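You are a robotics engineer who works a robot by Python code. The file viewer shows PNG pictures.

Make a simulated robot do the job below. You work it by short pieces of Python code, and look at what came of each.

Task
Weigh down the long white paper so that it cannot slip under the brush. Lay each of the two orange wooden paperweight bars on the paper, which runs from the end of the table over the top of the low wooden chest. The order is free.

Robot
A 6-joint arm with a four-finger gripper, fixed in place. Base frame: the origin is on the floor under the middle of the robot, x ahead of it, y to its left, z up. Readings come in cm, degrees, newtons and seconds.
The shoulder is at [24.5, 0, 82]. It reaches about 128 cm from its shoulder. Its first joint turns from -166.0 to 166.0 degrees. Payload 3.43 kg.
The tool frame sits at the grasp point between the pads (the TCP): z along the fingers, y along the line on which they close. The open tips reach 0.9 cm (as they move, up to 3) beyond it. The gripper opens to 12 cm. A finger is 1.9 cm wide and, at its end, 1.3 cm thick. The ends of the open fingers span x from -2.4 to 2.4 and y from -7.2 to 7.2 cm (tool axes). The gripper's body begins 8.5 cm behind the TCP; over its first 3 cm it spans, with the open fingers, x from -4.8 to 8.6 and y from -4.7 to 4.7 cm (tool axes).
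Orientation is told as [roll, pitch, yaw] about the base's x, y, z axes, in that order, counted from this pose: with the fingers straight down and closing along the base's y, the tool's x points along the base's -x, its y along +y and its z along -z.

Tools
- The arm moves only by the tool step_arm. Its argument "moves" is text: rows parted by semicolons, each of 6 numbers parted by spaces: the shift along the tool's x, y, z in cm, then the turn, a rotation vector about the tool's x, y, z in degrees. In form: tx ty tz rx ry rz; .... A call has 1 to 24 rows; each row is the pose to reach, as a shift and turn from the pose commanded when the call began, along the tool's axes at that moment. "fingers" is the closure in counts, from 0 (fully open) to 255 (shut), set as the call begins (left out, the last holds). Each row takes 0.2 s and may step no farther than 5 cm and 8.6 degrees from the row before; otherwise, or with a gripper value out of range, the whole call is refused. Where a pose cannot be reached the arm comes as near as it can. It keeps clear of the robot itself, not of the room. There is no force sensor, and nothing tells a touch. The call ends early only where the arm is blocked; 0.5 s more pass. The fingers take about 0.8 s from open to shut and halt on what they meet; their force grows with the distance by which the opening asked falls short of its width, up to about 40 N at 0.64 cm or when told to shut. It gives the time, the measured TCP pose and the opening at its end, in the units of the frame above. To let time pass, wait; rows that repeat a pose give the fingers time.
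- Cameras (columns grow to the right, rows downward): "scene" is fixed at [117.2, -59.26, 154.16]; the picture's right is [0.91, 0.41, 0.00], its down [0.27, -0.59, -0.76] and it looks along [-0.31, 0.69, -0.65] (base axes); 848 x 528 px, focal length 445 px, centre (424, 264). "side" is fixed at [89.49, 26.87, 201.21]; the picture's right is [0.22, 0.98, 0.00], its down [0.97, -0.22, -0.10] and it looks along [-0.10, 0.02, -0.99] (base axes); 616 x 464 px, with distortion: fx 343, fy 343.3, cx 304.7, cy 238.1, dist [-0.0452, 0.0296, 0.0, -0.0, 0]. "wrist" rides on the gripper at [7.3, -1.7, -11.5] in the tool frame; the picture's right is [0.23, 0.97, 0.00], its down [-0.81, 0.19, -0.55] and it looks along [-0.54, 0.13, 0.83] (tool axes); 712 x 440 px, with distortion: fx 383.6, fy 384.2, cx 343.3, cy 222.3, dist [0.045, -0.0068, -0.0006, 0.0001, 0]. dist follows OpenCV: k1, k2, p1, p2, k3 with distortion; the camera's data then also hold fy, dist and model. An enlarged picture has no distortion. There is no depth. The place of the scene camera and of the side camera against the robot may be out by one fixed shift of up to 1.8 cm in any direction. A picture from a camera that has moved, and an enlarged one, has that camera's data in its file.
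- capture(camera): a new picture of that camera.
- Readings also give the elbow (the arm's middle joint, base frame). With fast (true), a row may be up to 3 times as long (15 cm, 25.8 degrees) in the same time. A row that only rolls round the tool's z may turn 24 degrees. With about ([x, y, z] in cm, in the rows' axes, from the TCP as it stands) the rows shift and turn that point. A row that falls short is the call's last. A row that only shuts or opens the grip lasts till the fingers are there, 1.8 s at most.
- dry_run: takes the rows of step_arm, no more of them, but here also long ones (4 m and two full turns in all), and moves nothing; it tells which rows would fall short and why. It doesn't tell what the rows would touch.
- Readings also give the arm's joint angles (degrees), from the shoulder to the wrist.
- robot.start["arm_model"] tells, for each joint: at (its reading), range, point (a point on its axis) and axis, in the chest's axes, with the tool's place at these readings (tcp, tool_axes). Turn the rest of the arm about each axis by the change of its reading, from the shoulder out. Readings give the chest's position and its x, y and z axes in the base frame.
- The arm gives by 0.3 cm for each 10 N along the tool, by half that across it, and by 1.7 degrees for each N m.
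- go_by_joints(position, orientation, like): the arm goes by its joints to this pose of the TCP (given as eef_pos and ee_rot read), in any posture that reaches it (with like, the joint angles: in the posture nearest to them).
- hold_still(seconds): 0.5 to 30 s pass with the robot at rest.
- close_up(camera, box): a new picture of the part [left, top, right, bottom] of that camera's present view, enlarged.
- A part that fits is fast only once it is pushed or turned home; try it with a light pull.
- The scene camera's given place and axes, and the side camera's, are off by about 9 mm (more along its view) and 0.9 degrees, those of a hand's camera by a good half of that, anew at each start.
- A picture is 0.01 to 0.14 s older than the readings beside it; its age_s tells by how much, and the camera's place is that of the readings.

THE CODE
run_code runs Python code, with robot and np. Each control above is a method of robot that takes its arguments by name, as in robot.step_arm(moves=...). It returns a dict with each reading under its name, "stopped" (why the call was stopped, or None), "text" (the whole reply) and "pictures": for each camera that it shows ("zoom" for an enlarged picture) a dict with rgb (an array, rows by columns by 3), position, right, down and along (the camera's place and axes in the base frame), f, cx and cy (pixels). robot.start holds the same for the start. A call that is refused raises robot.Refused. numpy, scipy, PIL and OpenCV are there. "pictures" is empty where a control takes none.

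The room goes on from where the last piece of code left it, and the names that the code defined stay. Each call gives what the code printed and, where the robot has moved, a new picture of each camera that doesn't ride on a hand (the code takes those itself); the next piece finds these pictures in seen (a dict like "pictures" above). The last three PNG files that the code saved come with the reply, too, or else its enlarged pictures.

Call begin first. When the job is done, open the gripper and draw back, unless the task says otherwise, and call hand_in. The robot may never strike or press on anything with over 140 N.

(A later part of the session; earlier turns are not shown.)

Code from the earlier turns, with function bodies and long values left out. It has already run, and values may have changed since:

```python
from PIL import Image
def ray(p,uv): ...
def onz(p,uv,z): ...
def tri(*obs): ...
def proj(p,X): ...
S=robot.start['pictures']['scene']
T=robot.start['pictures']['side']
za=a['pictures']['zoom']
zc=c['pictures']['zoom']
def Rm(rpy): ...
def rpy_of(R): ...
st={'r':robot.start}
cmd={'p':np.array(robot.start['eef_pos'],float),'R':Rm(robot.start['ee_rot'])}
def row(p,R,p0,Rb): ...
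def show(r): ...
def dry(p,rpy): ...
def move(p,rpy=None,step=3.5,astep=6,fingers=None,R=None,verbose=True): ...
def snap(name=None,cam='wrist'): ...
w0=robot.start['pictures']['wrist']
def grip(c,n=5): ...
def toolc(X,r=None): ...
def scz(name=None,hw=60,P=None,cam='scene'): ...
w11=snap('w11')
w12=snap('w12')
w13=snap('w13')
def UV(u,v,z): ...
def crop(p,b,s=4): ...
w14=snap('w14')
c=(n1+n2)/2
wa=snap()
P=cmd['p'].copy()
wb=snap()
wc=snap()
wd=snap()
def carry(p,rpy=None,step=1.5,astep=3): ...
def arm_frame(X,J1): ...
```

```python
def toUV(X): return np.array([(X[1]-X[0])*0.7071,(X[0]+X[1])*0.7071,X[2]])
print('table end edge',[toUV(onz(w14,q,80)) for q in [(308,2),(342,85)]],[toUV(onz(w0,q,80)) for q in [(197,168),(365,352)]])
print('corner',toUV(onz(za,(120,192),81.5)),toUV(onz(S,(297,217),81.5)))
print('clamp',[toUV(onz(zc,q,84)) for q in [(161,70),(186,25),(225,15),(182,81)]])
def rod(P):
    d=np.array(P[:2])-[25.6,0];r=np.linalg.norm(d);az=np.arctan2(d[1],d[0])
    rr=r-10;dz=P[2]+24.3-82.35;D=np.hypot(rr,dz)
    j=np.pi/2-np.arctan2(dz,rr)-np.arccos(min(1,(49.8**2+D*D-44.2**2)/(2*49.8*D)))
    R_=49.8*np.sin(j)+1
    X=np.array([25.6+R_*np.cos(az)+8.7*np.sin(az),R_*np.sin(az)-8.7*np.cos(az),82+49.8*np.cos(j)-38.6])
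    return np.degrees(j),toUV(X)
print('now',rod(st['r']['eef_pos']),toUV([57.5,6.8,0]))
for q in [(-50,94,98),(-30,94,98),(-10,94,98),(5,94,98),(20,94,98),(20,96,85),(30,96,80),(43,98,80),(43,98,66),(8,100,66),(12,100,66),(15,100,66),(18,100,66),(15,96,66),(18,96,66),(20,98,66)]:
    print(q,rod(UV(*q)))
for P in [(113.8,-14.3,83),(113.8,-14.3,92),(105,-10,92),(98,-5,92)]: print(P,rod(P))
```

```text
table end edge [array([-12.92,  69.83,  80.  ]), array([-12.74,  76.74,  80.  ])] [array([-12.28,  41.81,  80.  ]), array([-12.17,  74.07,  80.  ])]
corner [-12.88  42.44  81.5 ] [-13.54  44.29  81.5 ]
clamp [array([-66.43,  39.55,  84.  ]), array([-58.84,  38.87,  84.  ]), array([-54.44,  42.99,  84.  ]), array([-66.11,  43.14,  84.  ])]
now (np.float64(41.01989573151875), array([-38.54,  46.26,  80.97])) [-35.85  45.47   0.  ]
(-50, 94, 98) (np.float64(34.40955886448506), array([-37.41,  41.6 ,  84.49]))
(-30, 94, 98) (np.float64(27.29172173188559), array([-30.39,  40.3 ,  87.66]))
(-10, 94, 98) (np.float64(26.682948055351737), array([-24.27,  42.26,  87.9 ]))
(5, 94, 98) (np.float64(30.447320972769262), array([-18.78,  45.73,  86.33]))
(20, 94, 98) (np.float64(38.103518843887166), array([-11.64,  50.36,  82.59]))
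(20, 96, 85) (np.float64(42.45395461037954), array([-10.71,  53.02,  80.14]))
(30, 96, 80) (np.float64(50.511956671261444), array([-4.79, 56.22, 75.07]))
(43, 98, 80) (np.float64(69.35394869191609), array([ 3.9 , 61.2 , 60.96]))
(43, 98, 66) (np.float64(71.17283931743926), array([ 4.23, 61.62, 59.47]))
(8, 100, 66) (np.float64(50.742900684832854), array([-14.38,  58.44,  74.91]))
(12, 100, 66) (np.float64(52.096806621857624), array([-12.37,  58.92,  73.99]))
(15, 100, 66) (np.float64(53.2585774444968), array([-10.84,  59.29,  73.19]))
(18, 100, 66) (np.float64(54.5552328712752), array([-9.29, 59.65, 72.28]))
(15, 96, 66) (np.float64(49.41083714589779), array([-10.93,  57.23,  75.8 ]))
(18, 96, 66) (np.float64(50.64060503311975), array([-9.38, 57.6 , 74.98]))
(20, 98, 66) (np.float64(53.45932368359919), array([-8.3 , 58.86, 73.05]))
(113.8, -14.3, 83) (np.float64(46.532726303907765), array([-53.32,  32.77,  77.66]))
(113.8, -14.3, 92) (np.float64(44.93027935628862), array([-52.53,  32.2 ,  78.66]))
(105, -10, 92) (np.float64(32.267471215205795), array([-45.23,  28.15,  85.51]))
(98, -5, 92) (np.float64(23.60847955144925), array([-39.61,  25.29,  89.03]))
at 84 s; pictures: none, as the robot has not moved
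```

```python
for z in (63,):
    print('left edge',[toUV(onz(w13,q,z)) for q in [(255,3),(615,93)]],[toUV(onz(w12,q,z)) for q in [(90,3),(705,147)]])
    print('right edge',[toUV(onz(w13,q,z)) for q in [(5,313),(200,337)]],toUV(onz(w11,(611,359),z)), 'far',toUV(onz(w13,(487,305),z)))
print(dry(UV(46,96.5,76),(0,0,45)),dry(UV(46,96.5,65),(0,0,45)))
carry(UV(-46,94,98))
carry(UV(-20,94,98),step=1.8)
carry(UV(12,94,98),step=1.8)
carry(UV(28,94,90),step=1.5)
carry(UV(38,96,76),step=1.5)
w=snap('w20')
```

```text
left edge [array([35.93, 76.91, 63.  ]), array([75.21, 76.62, 63.  ])] [array([-2.3, 77.2, 63. ]), array([70.77, 76.22, 63.  ])]
right edge [array([  2.81, 128.54,  63.  ]), array([ 32.12, 127.91,  63.  ])] [ 74.66 126.63  63.  ] far [ 75.85 109.89  63.  ]
every row is in reach every row is in reach
t 85.7 pos [98.77, 33.9, 98.12] rot [-0.3, 0.0, 44.9] w 2.71 J [-25.0, 31.4, 0.0, 90.9, -0.5, 89.3, -19.9] stopped None
t 89.5 pos [80.41, 52.21, 98.21] rot [-0.3, 0.1, 44.9] w 2.71 J [-44.0, 25.3, 0.0, 94.4, -0.7, 89.5, -1.0] stopped None
t 94.1 pos [57.87, 74.82, 98.19] rot [-0.2, 0.1, 44.9] w 2.71 J [-67.1, 32.9, 0.0, 90.7, -0.8, 89.8, 22.2] stopped None
t 97.2 pos [46.53, 86.15, 90.02] rot [-0.3, 0.1, 44.9] w 2.71 J [-76.6, 43.8, 0.0, 93.7, -0.8, 90.0, 31.7] stopped None
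t 100.4 pos [40.9, 94.69, 76.14] rot [-0.2, 0.1, 44.9] w 2.71 J [-81.0, 58.0, 0.0, 99.6, -0.8, 90.0, 36.0] stopped None
at 100 s; pictures: scene, side, w20.png
```

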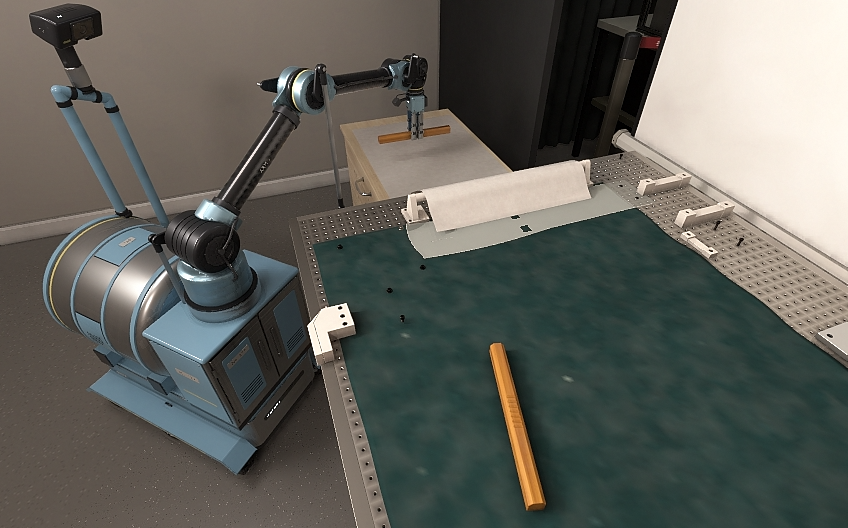

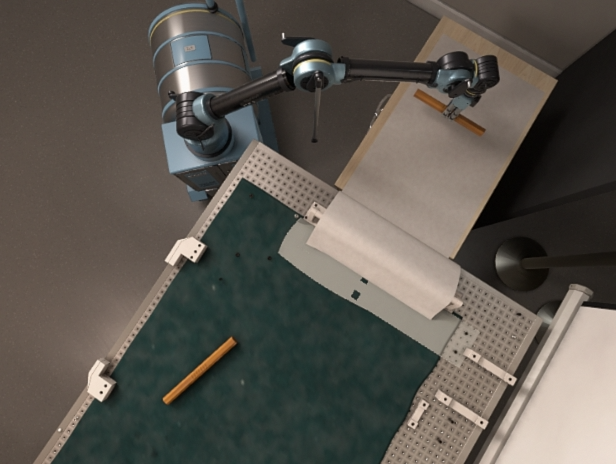

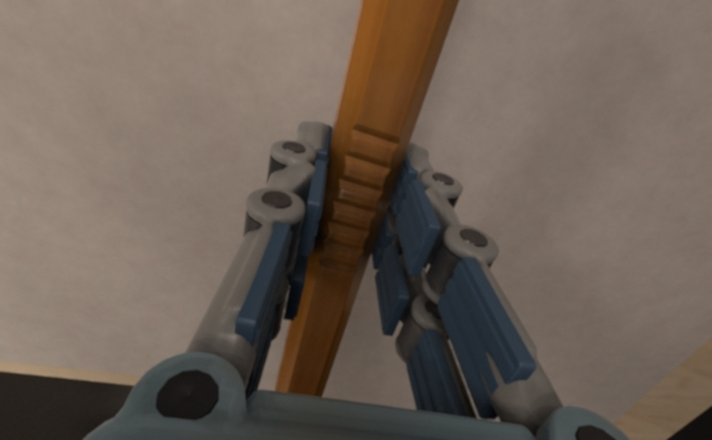

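```python
carry(UV(45,97.5,73),step=1.2)
carry(UV(45,97.5,70),step=1)
w=snap('w21');z=scz('z21',60)
```

```text
t 103.1 pos [37.01, 100.64, 73.2] rot [-0.2, 0.1, 44.9] w 2.71 J [-83.7, 71.2, 0.0, 90.1, -0.8, 90.0, 38.8] stopped None
t 104.1 pos [37.05, 100.55, 70.0] rot [-0.2, 0.1, 44.9] w 2.71 J [-83.6, 71.2, 0.0, 94.0, -0.8, 90.0, 38.7] stopped None
at 104 s; pictures: scene, side, w21.png, z21.png
```

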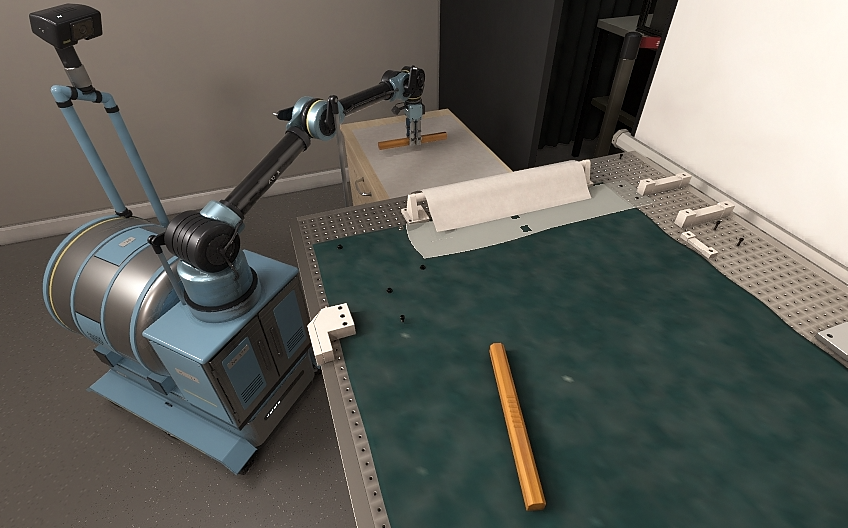

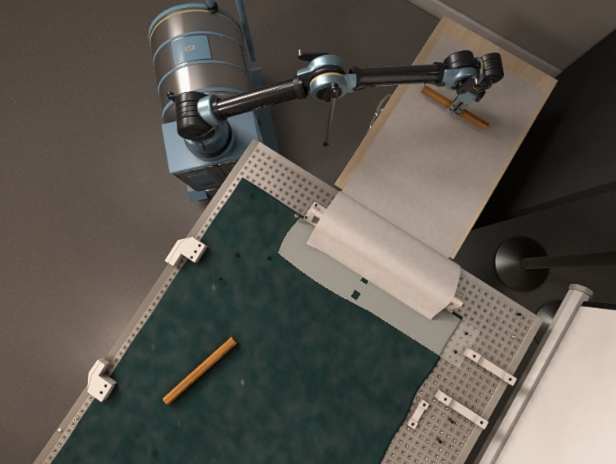

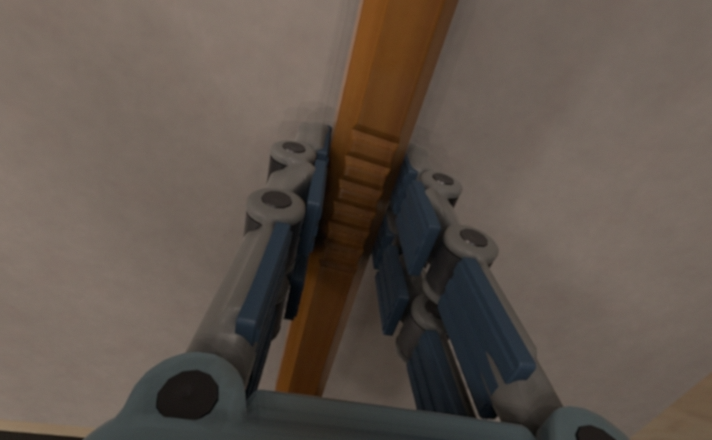

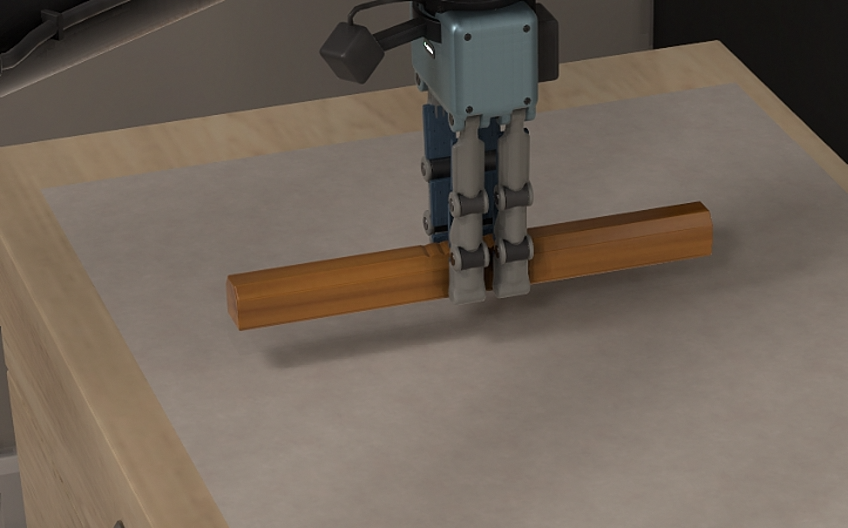

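```python
def lower(u,v,zs,thr=0.3):
    base=None;ims=[]
    for zc_ in zs:
        r=move(UV(u,v,zc_),step=1,verbose=False)
        r=robot.hold_still(seconds=0.5);st['r']=r
        e=r['eef_pos'][2]-zc_
        print(round(zc_,2),r['eef_pos'],r['ee_rot'],r['width'],'err %.2f'%e)
        if base is None: base=e
        if e-base>thr: print('touch');break
lower(45,97.5,[69,68.5,68.1,67.7,67.4])
w=snap('w22');z=scz('z22',45)
```

```text
69 [37.04, 100.69, 69.02] [-0.2, 0.1, 44.9] 2.71 err 0.02
68.5 [37.06, 100.62, 68.6] [-0.2, 0.1, 44.9] 2.71 err 0.10
68.1 [36.94, 100.68, 68.14] [-0.2, 0.1, 44.9] 2.71 err 0.04
67.7 [37.01, 100.61, 67.69] [-0.2, 0.1, 44.9] 2.71 err -0.01
67.4 [37.04, 100.63, 67.5] [-0.2, 0.1, 44.9] 2.71 err 0.10
at 109 s; pictures: scene, side, w22.png, z22.png
```

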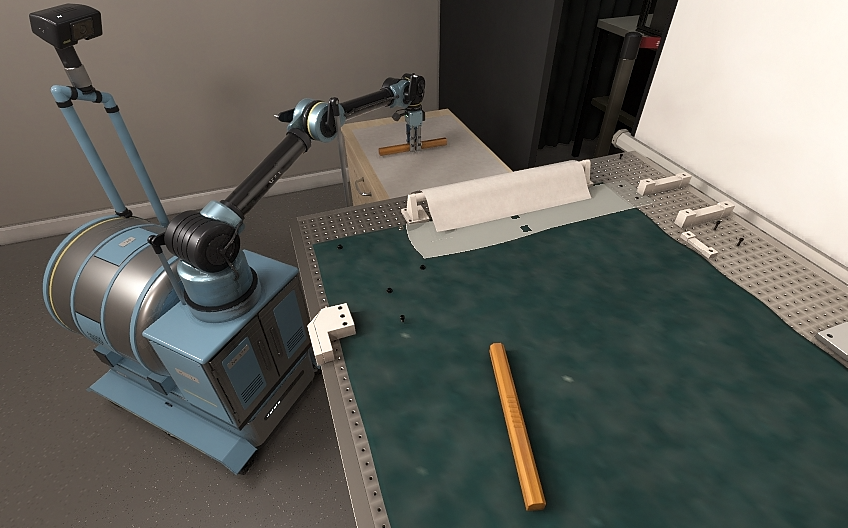

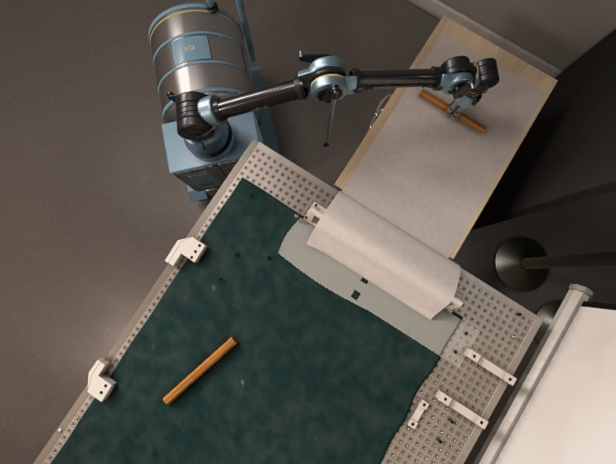

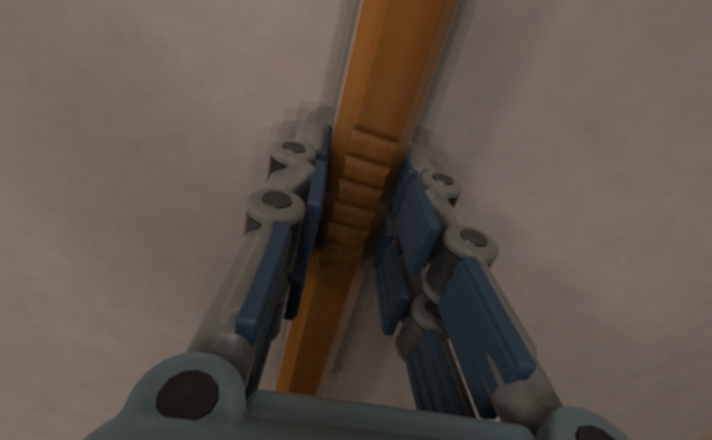

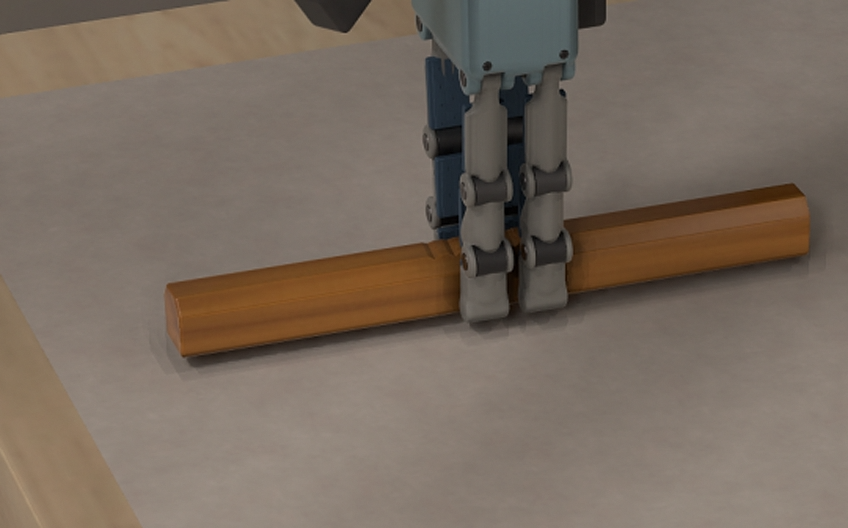

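```python
lower(45,97.5,[67.2,67.0,66.8,66.6],thr=0.17)
w=snap('w23');z=scz('z23',45)
```

```text
67.2 [36.97, 100.59, 67.15] [-0.2, 0.1, 44.9] 2.71 err -0.05
67.0 [37.0, 100.55, 67.01] [-0.2, 0.1, 44.9] 2.71 err 0.01
66.8 [37.03, 100.56, 67.0] [0.0, 0.1, 45.0] 2.71 err 0.20
touch
at 112 s; pictures: scene, side, w23.png, z23.png
```

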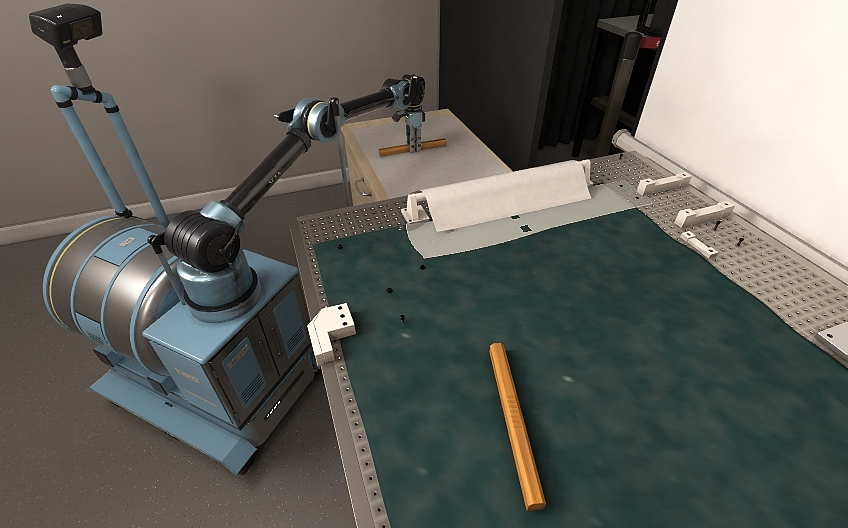

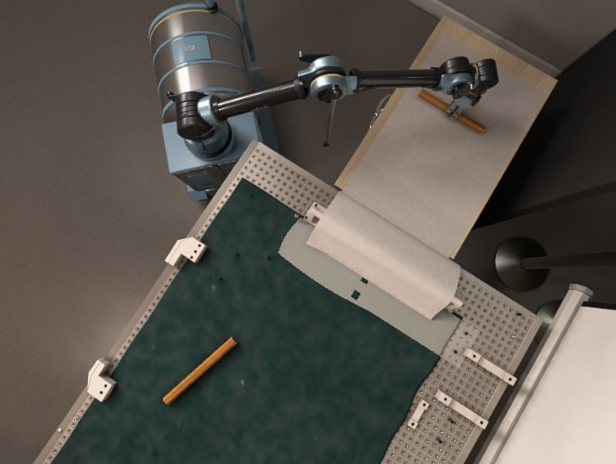

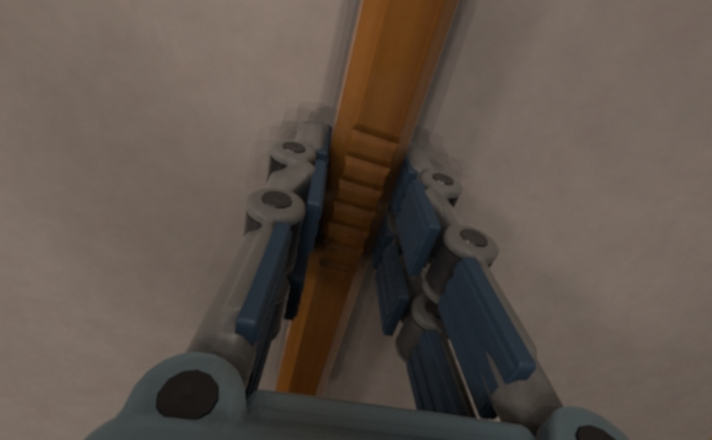

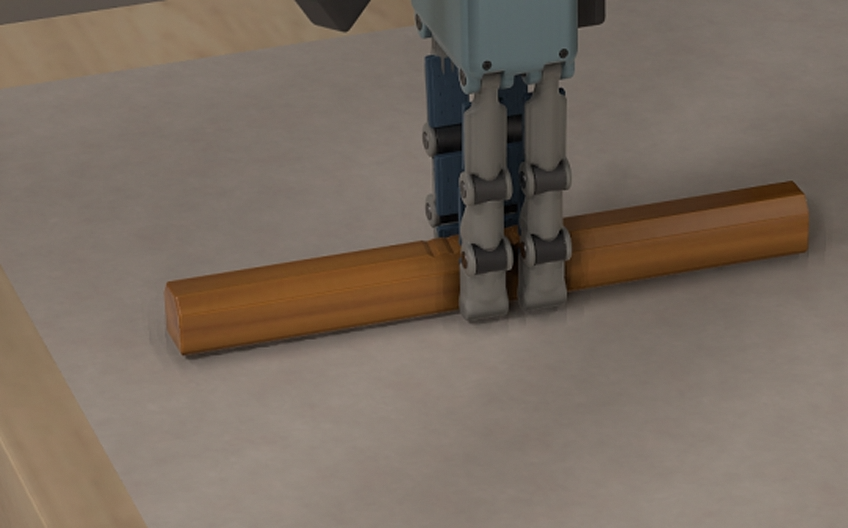

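```python
move(UV(45,97.5,66.95),step=1)
grip(170,3);grip(110,3)
move(UV(45,97.5,74),step=1.5)
move(UV(38,94,84),step=2.5)
w=snap('w24');z=scz('z24',60,P=UV(45,97.5,66))
```

```text
t 112.8 pos [37.02, 100.55, 67.01] rot [0.0, 0.1, 45.0] w 2.71 J [-83.6, 72.0, 0.0, 97.2, -0.7, 90.0, 38.6] stopped None
t 113.8 pos [36.99, 100.51, 67.02] rot [0.0, 0.0, 45.0] w 3.9 J [-83.6, 71.9, 0.0, 97.3, -0.7, 89.9, 38.7] stopped None
t 114.8 pos [37.0, 100.63, 67.03] rot [0.0, 0.1, 45.0] w 6.85 J [-83.5, 71.9, 0.0, 97.3, -0.7, 89.9, 38.6] stopped None
t 116.5 pos [37.03, 100.54, 74.07] rot [0.0, 0.1, 45.0] w 6.85 J [-83.6, 70.6, 0.0, 89.6, -0.7, 89.9, 38.7] stopped None
t 118.5 pos [39.48, 93.08, 84.08] rot [0.1, 0.0, 45.0] w 6.85 J [-81.7, 53.3, 0.0, 93.8, -0.7, 89.8, 36.8] stopped None
at 118 s; pictures: scene, side, w24.png, z24.png
```

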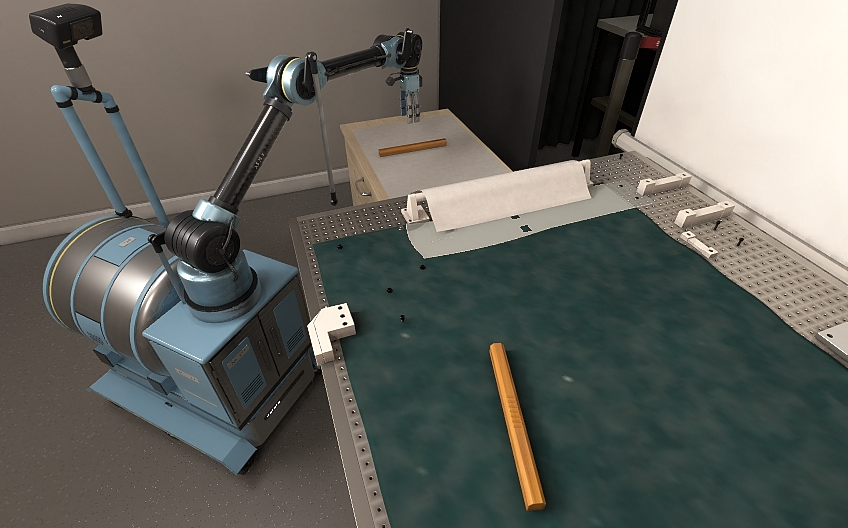

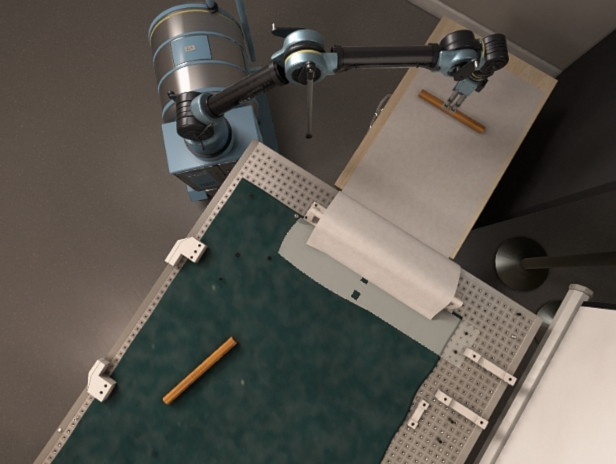

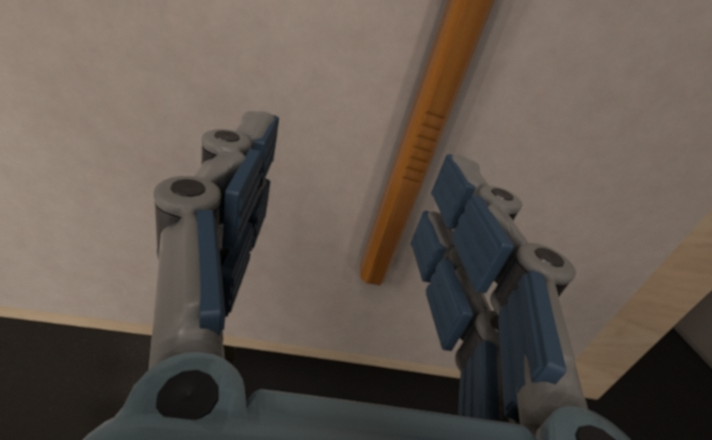

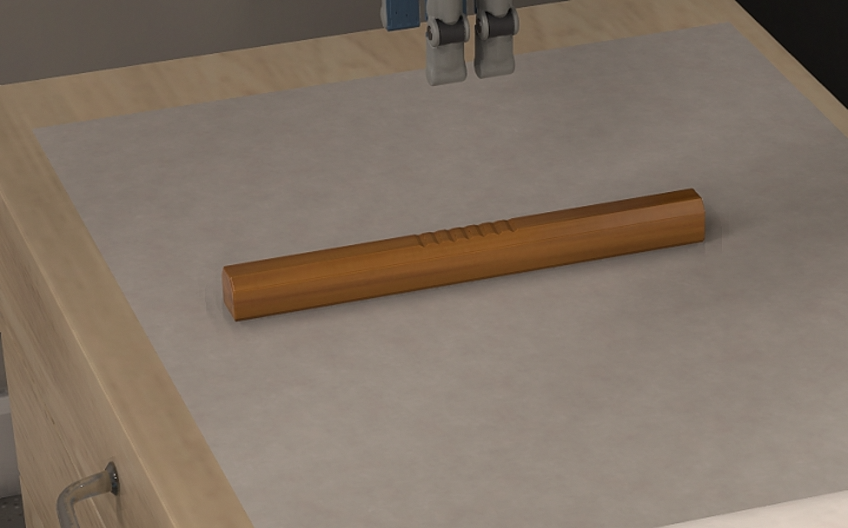

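```python
move(UV(26,89,100),step=3)
move(UV(-20,88,102),(0,0,10),fingers=0)
move((104,2,100),(0,0,-61))
w25=snap('w25')
move((108,-8,95),(0,0,-61))
w26=snap('w26')
```

```text
t 120.7 pos [44.37, 81.23, 99.95] rot [0.1, 0.1, 45.0] w 6.85 J [-77.3, 35.8, 0.0, 86.6, -0.6, 89.8, 32.4] stopped None
t 124.5 pos [76.27, 47.86, 102.28] rot [0.1, 0.2, 10.0] w 12.03 J [-43.7, 17.7, 0.0, 92.6, -0.4, 89.5, 33.7] stopped None
t 128.6 pos [103.84, 1.9, 100.27] rot [0.3, -0.1, -60.7] w 12.03 J [-1.4, 28.1, 0.0, 90.0, 0.0, 89.0, 62.2] stopped None
t 130.9 pos [107.78, -8.0, 95.38] rot [0.2, 0.0, -60.7] w 12.03 J [5.6, 34.0, 0.0, 92.8, 0.1, 89.1, 55.2] stopped None
at 131 s; pictures: scene, side, w25.png, w26.png
```

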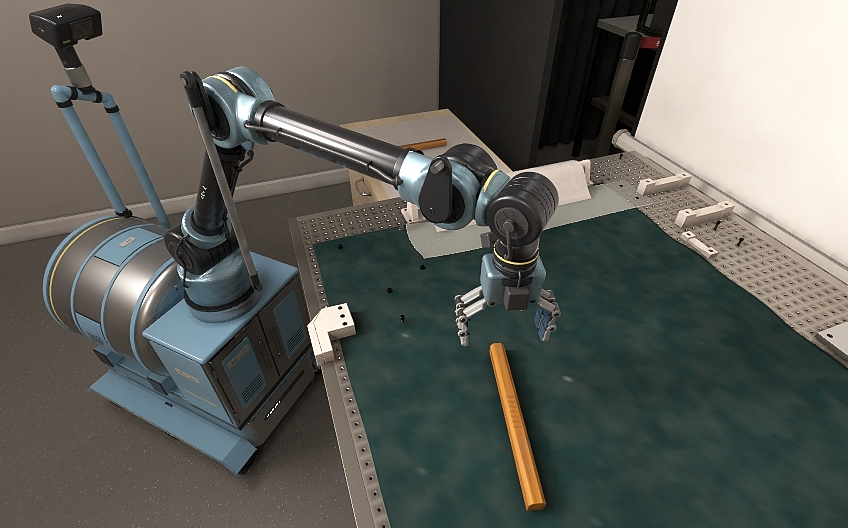

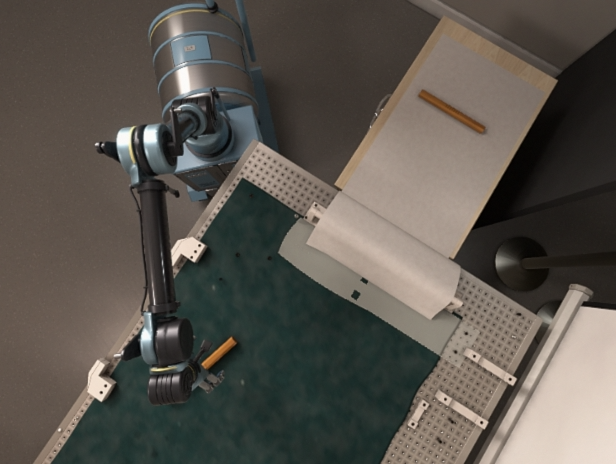

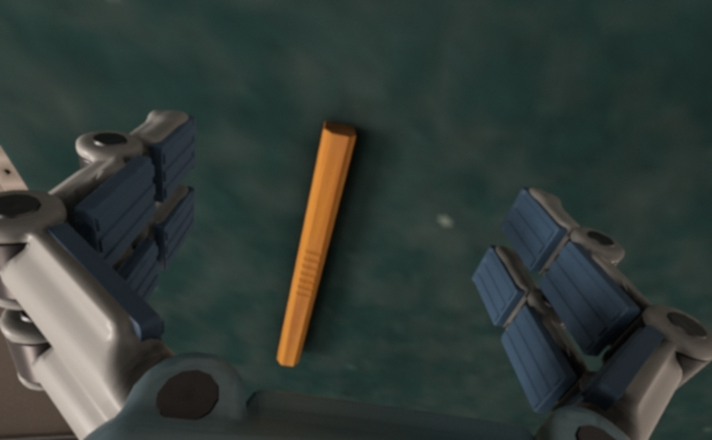

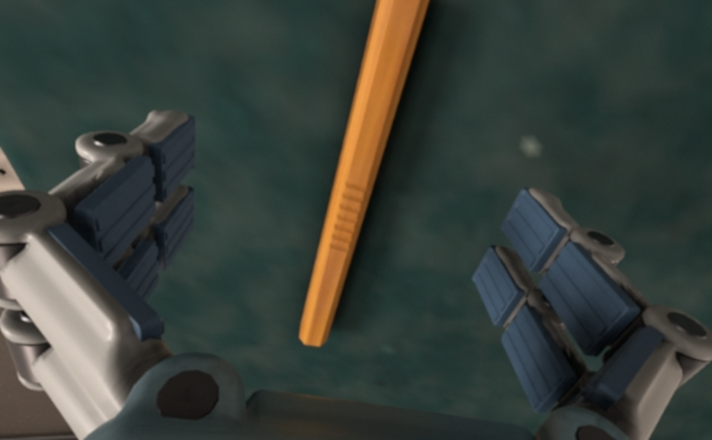

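```python
e1=onz(w25,(338,133),82.1);e2=onz(w25,(287,366),82.1);e3=onz(w26,(311,346),82.1)
print(e1,e2,e3,(e1+e2)/2,np.linalg.norm(e1-e2),tri((w25,(287,366)),(w26,(311,346))))
n1=onz(w26,(355,185),82.1);n2=onz(w26,(338,251),82.1);print(n1,n2,(n1+n2)/2)
yawB=np.degrees(np.arctan2(*(e2-e1)[[1,0]]));print(yawB,np.degrees(np.arctan2(*(e3-onz(w26,(403,2),82.1))[[1,0]])))
c=(n1+n2)/2
print(rod((c[0],c[1],83)))
move((c[0]+0.15,c[1],90),(0,0,yawB),step=2,fingers=130)
move((c[0]+0.15,c[1],86),step=2)
w27=snap('w27');z27=scz('z27',70)
```

```text
[106.06  -1.1   82.1 ] [121.38 -27.46  82.1 ] [121.41 -27.6   82.1 ] [113.72 -14.28  82.1 ] 30.49350702576078 (array([122.  , -28.4 ,  81.31]), [0.01, 0.01])
[112.34 -11.77  82.1 ] [115.49 -17.1   82.1 ] [113.91 -14.44  82.1 ]
-59.83492070853538 -59.984078796889555
(np.float64(46.71724312582427), array([-53.43,  32.79,  77.54]))
t 133.0 pos [114.03, -14.52, 90.36] rot [0.2, 0.0, -59.8] w 5.87 J [9.4, 44.5, 0.0, 91.7, 0.2, 89.1, 50.4] stopped None
t 133.9 pos [113.93, -14.5, 86.36] rot [0.2, -0.1, -59.8] w 5.87 J [9.4, 44.7, 0.0, 96.6, 0.1, 89.0, 50.5] stopped None
at 134 s; pictures: scene, side, w27.png, z27.png
```

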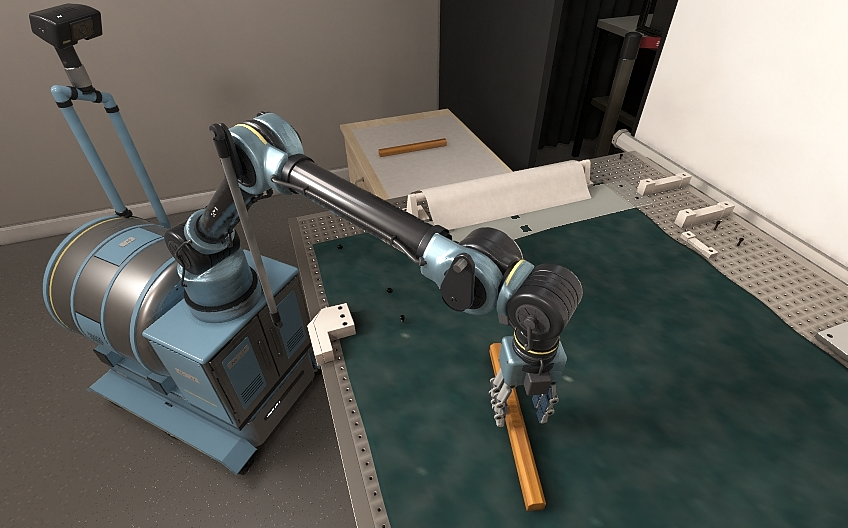

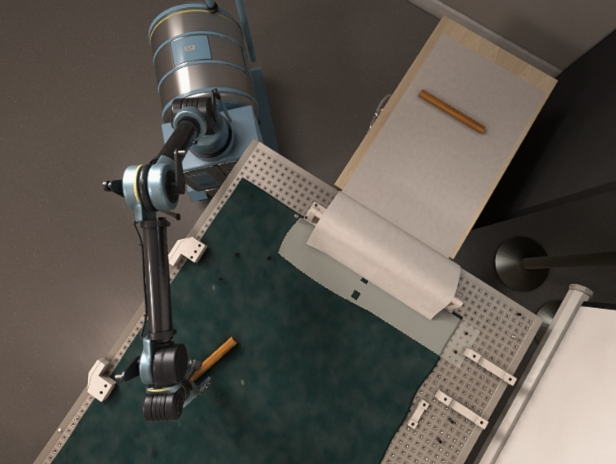

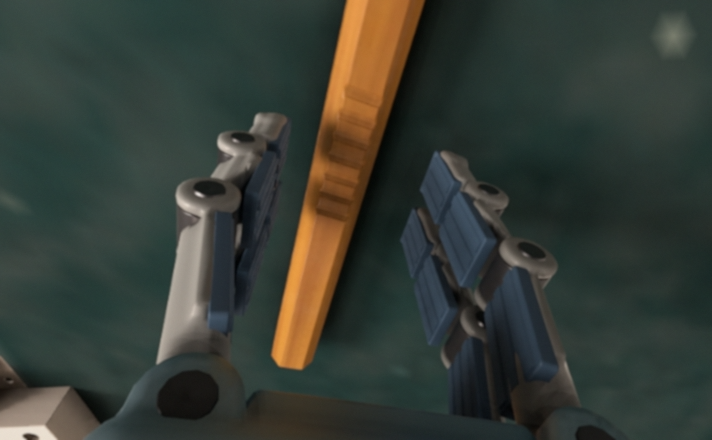

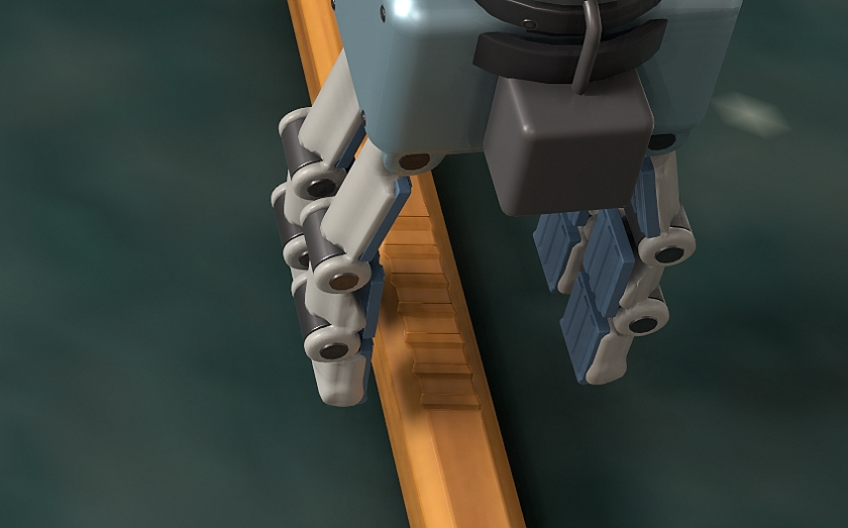

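```python
G=cmd['p']+cmd['R']@np.array([0.4,0,0])
move((G[0],G[1],83.7),step=1)
move((G[0],G[1],82.85),step=0.5)
grip(175,3); gB=grip(255,6)
wa=snap()
P=cmd['p'].copy()
carry(P+[0,0,2],step=0.7)
wb=snap()
show(robot.hold_still(seconds=4))
carry(P+[0,0,5],step=3); carry(P+[0,0,2],step=3)
wd=snap()
Image.fromarray(np.hstack([crop(w,(280,80,440,330),3) for w in (wa,wb,wd)])).save('c1.png')
z=scz('z28',90)
```

```text
t 135.0 pos [113.58, -14.15, 84.11] rot [0.2, -0.1, -59.8] w 5.87 J [9.2, 44.9, 0.0, 99.6, 0.1, 89.1, 50.7] stopped None
t 135.7 pos [113.72, -14.18, 83.25] rot [0.2, -0.1, -59.8] w 5.87 J [9.1, 45.1, 0.0, 100.5, 0.1, 89.1, 50.7] stopped None
t 136.7 pos [113.77, -14.17, 83.37] rot [0.2, -0.1, -59.8] w 3.81 J [9.2, 45.2, 0.0, 100.4, 0.1, 89.1, 50.7] stopped None
t 138.3 pos [113.76, -14.22, 83.36] rot [0.1, -0.2, -59.9] w 2.7 J [9.2, 45.2, 0.0, 100.4, 0.1, 89.1, 50.7] stopped None
t 139.3 pos [113.86, -14.04, 85.31] rot [0.0, -0.1, -59.8] w 2.7 J [9.1, 44.9, 0.0, 98.1, 0.1, 89.2, 50.8] stopped None
t 143.3 pos [113.85, -14.06, 85.3] rot [0.0, -0.1, -59.8] w 2.69 J [9.1, 44.9, 0.0, 98.1, 0.1, 89.2, 50.8] stopped None
t 144.0 pos [113.83, -14.08, 88.37] rot [0.0, -0.1, -59.8] w 2.69 J [9.1, 44.3, 0.0, 94.5, 0.1, 89.2, 50.7] stopped None
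t 144.6 pos [113.62, -14.19, 85.18] rot [0.1, -0.1, -59.9] w 2.69 J [9.2, 44.8, 0.0, 98.2, 0.1, 89.2, 50.7] stopped None
at 145 s; pictures: scene, side, c1.png, z28.png
```

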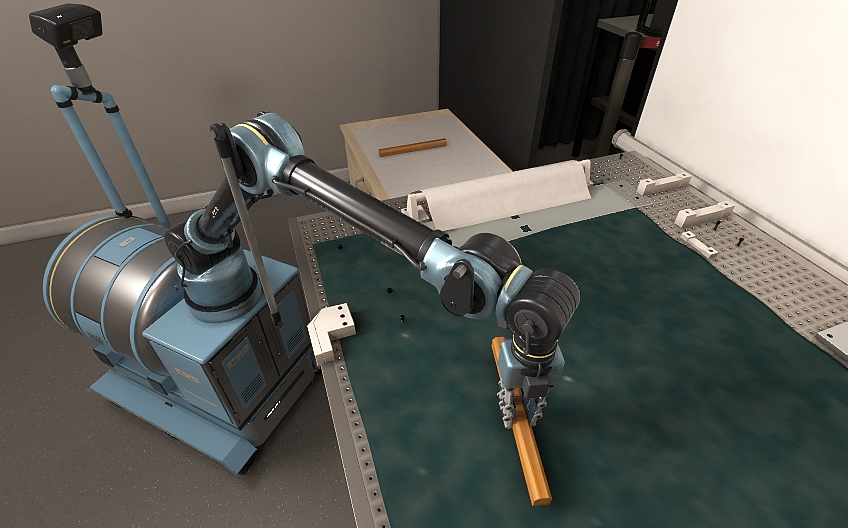

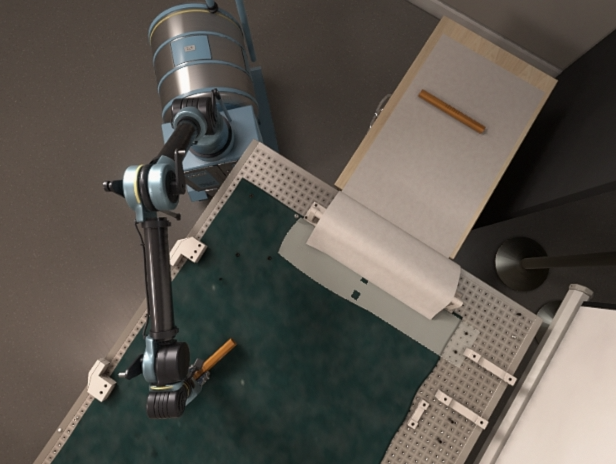

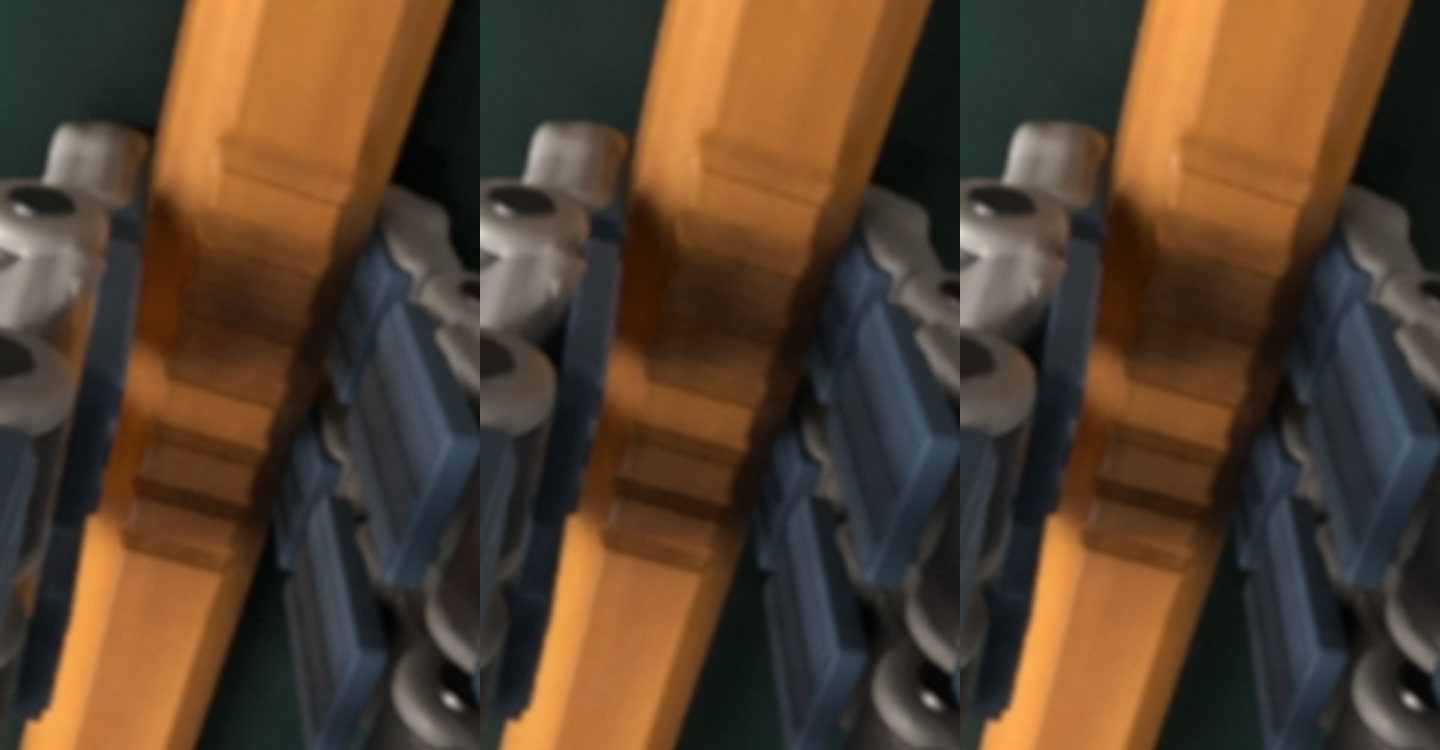

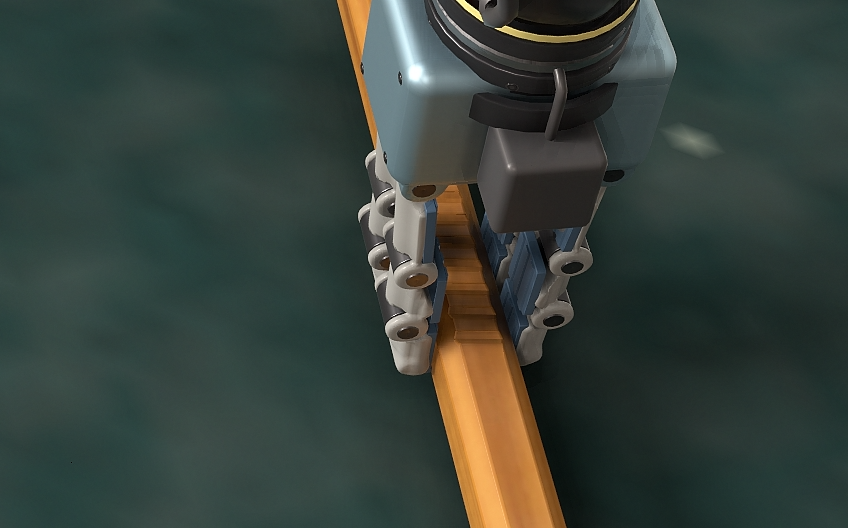

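```python
carry((112,-13.5,89),step=1)
carry((101,-6,89),step=1.5)
carry((99,17,90),(0,0,45))
carry(UV(-47,91,98),step=1.2)
carry(UV(-20,92,98),step=1.8)
carry(UV(12,92,98),step=1.8)
carry(UV(22,93,90),step=1.5)
carry(UV(21,95,78),step=1.5)
w=snap('w29')
z=robot.close_up(camera='side',box=[250,90,400,210])['pictures']['zoom'];Image.fromarray(z['rgb']).save('z29.png')
```

```text
t 146.3 pos [111.88, -13.56, 89.37] rot [0.0, -0.1, -59.8] w 2.69 J [9.0, 41.3, 0.0, 95.5, 0.1, 89.2, 50.9] stopped None
t 148.9 pos [100.91, -6.19, 89.43] rot [0.0, -0.1, -59.8] w 2.69 J [4.7, 26.7, 0.0, 105.0, 0.0, 89.2, 55.1] stopped None
t 157.3 pos [98.71, 16.89, 90.33] rot [-0.1, 0.0, 45.0] w 2.69 J [-13.1, 26.0, 0.0, 104.2, -0.2, 89.3, -32.0] stopped None
t 160.9 pos [97.34, 31.12, 98.3] rot [-0.2, 0.1, 45.0] w 2.69 J [-23.6, 28.2, 0.0, 92.6, -0.4, 89.4, -21.5] stopped None
t 164.9 pos [78.97, 50.94, 98.21] rot [0.0, 0.0, 45.3] w 2.69 J [-44.0, 22.9, 0.0, 95.6, -0.6, 89.5, -1.2] stopped None
t 170.1 pos [56.33, 73.41, 98.14] rot [0.1, 0.0, 45.3] w 2.69 J [-67.6, 30.5, 0.0, 92.2, -0.7, 89.8, 22.5] stopped None
t 172.6 pos [50.23, 81.0, 90.05] rot [-0.1, 0.1, 45.0] w 2.69 J [-73.4, 38.3, 0.0, 97.9, -0.7, 89.9, 28.3] stopped None
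t 175.1 pos [52.19, 81.76, 77.99] rot [0.0, 0.1, 45.0] w 2.69 J [-72.2, 43.6, 0.0, 109.9, -0.7, 89.8, 27.0] stopped None
at 175 s; pictures: scene, side, w29.png, z29.png
```

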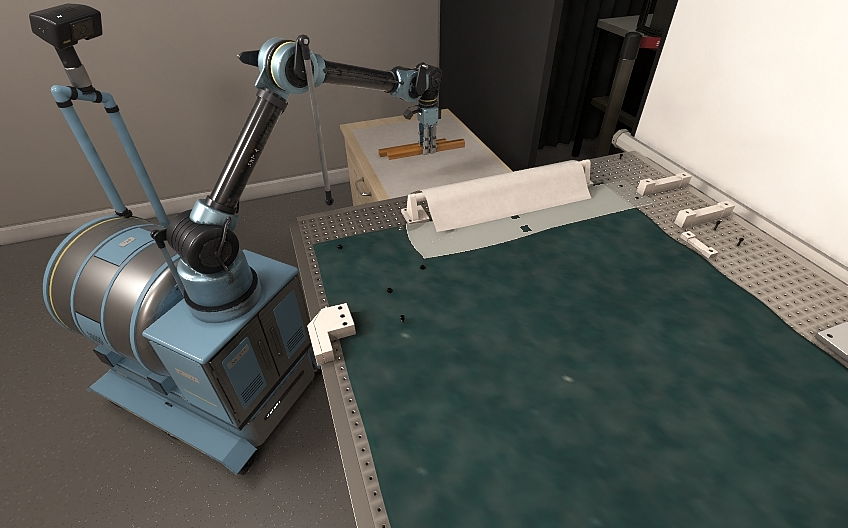

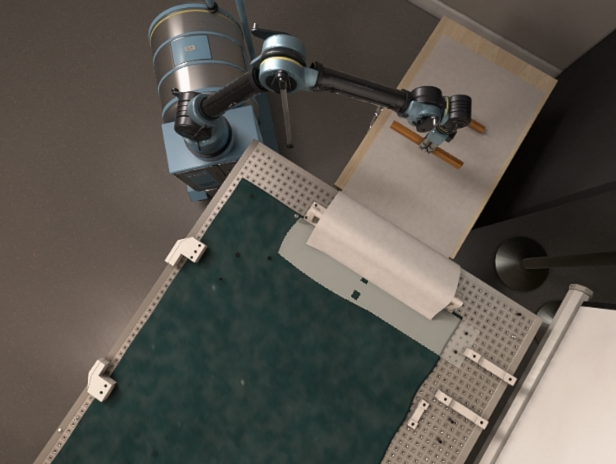

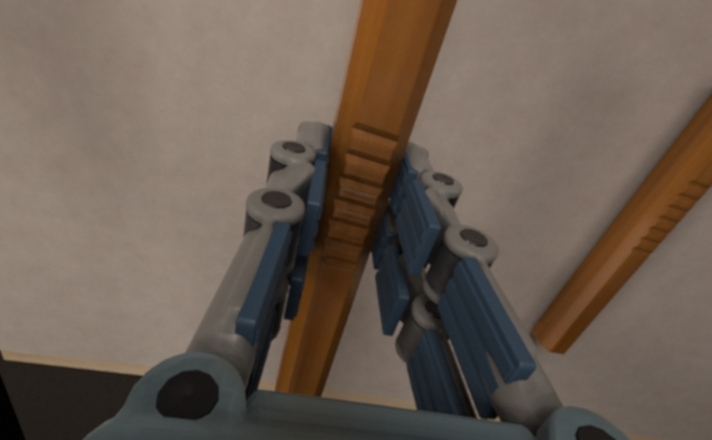

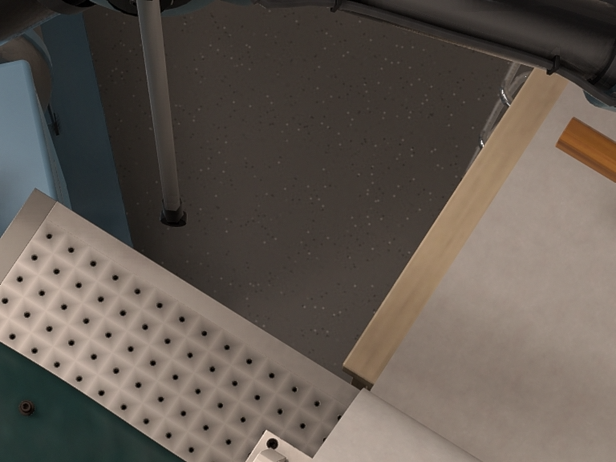

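```python
print(rod(UV(21,95,78)),rod(UV(18,97.5,67)))
carry(UV(18,97.5,72),step=1)
carry(UV(18,97.5,69),step=1)
lower(18,97.5,[68.4,68.0,67.7,67.5,67.3,67.1,66.9],thr=0.2)
w=snap('w30');z=scz('z30',55)
z=robot.close_up(camera='side',box=[250,90,400,210])['pictures']['zoom'];Image.fromarray(z['rgb']).save('z29.png')
```

```text
(np.float64(44.49475539204299), array([-9.58, 54.05, 78.92])) (np.float64(51.43483552545954), array([-9.49, 58.06, 74.45]))
t 177.4 pos [55.98, 81.54, 72.09] rot [0.0, 0.0, 45.2] w 2.69 J [-69.6, 47.7, 0.0, 114.5, -0.7, 89.8, 24.5] stopped None
t 178.6 pos [56.12, 81.52, 69.25] rot [0.0, 0.0, 45.2] w 2.69 J [-69.6, 49.3, 0.0, 117.3, -0.7, 89.8, 24.5] stopped None
68.4 [56.25, 81.55, 68.54] [0.0, 0.0, 45.2] 2.69 err 0.14
68.0 [56.21, 81.6, 68.06] [0.0, 0.0, 45.2] 2.69 err 0.06
67.7 [56.06, 81.62, 67.81] [0.0, 0.0, 45.2] 2.69 err 0.11
67.5 [56.01, 81.41, 67.6] [0.0, 0.0, 45.2] 2.69 err 0.10
67.3 [56.13, 81.59, 67.37] [0.0, 0.0, 45.2] 2.69 err 0.07
67.1 [55.97, 81.48, 67.25] [0.0, 0.1, 45.1] 2.69 err 0.15
66.9 [55.95, 81.44, 67.19] [0.0, -0.2, 45.1] 2.69 err 0.29
at 186 s; pictures: scene, side, w30.png, z30.png, z29.png
```

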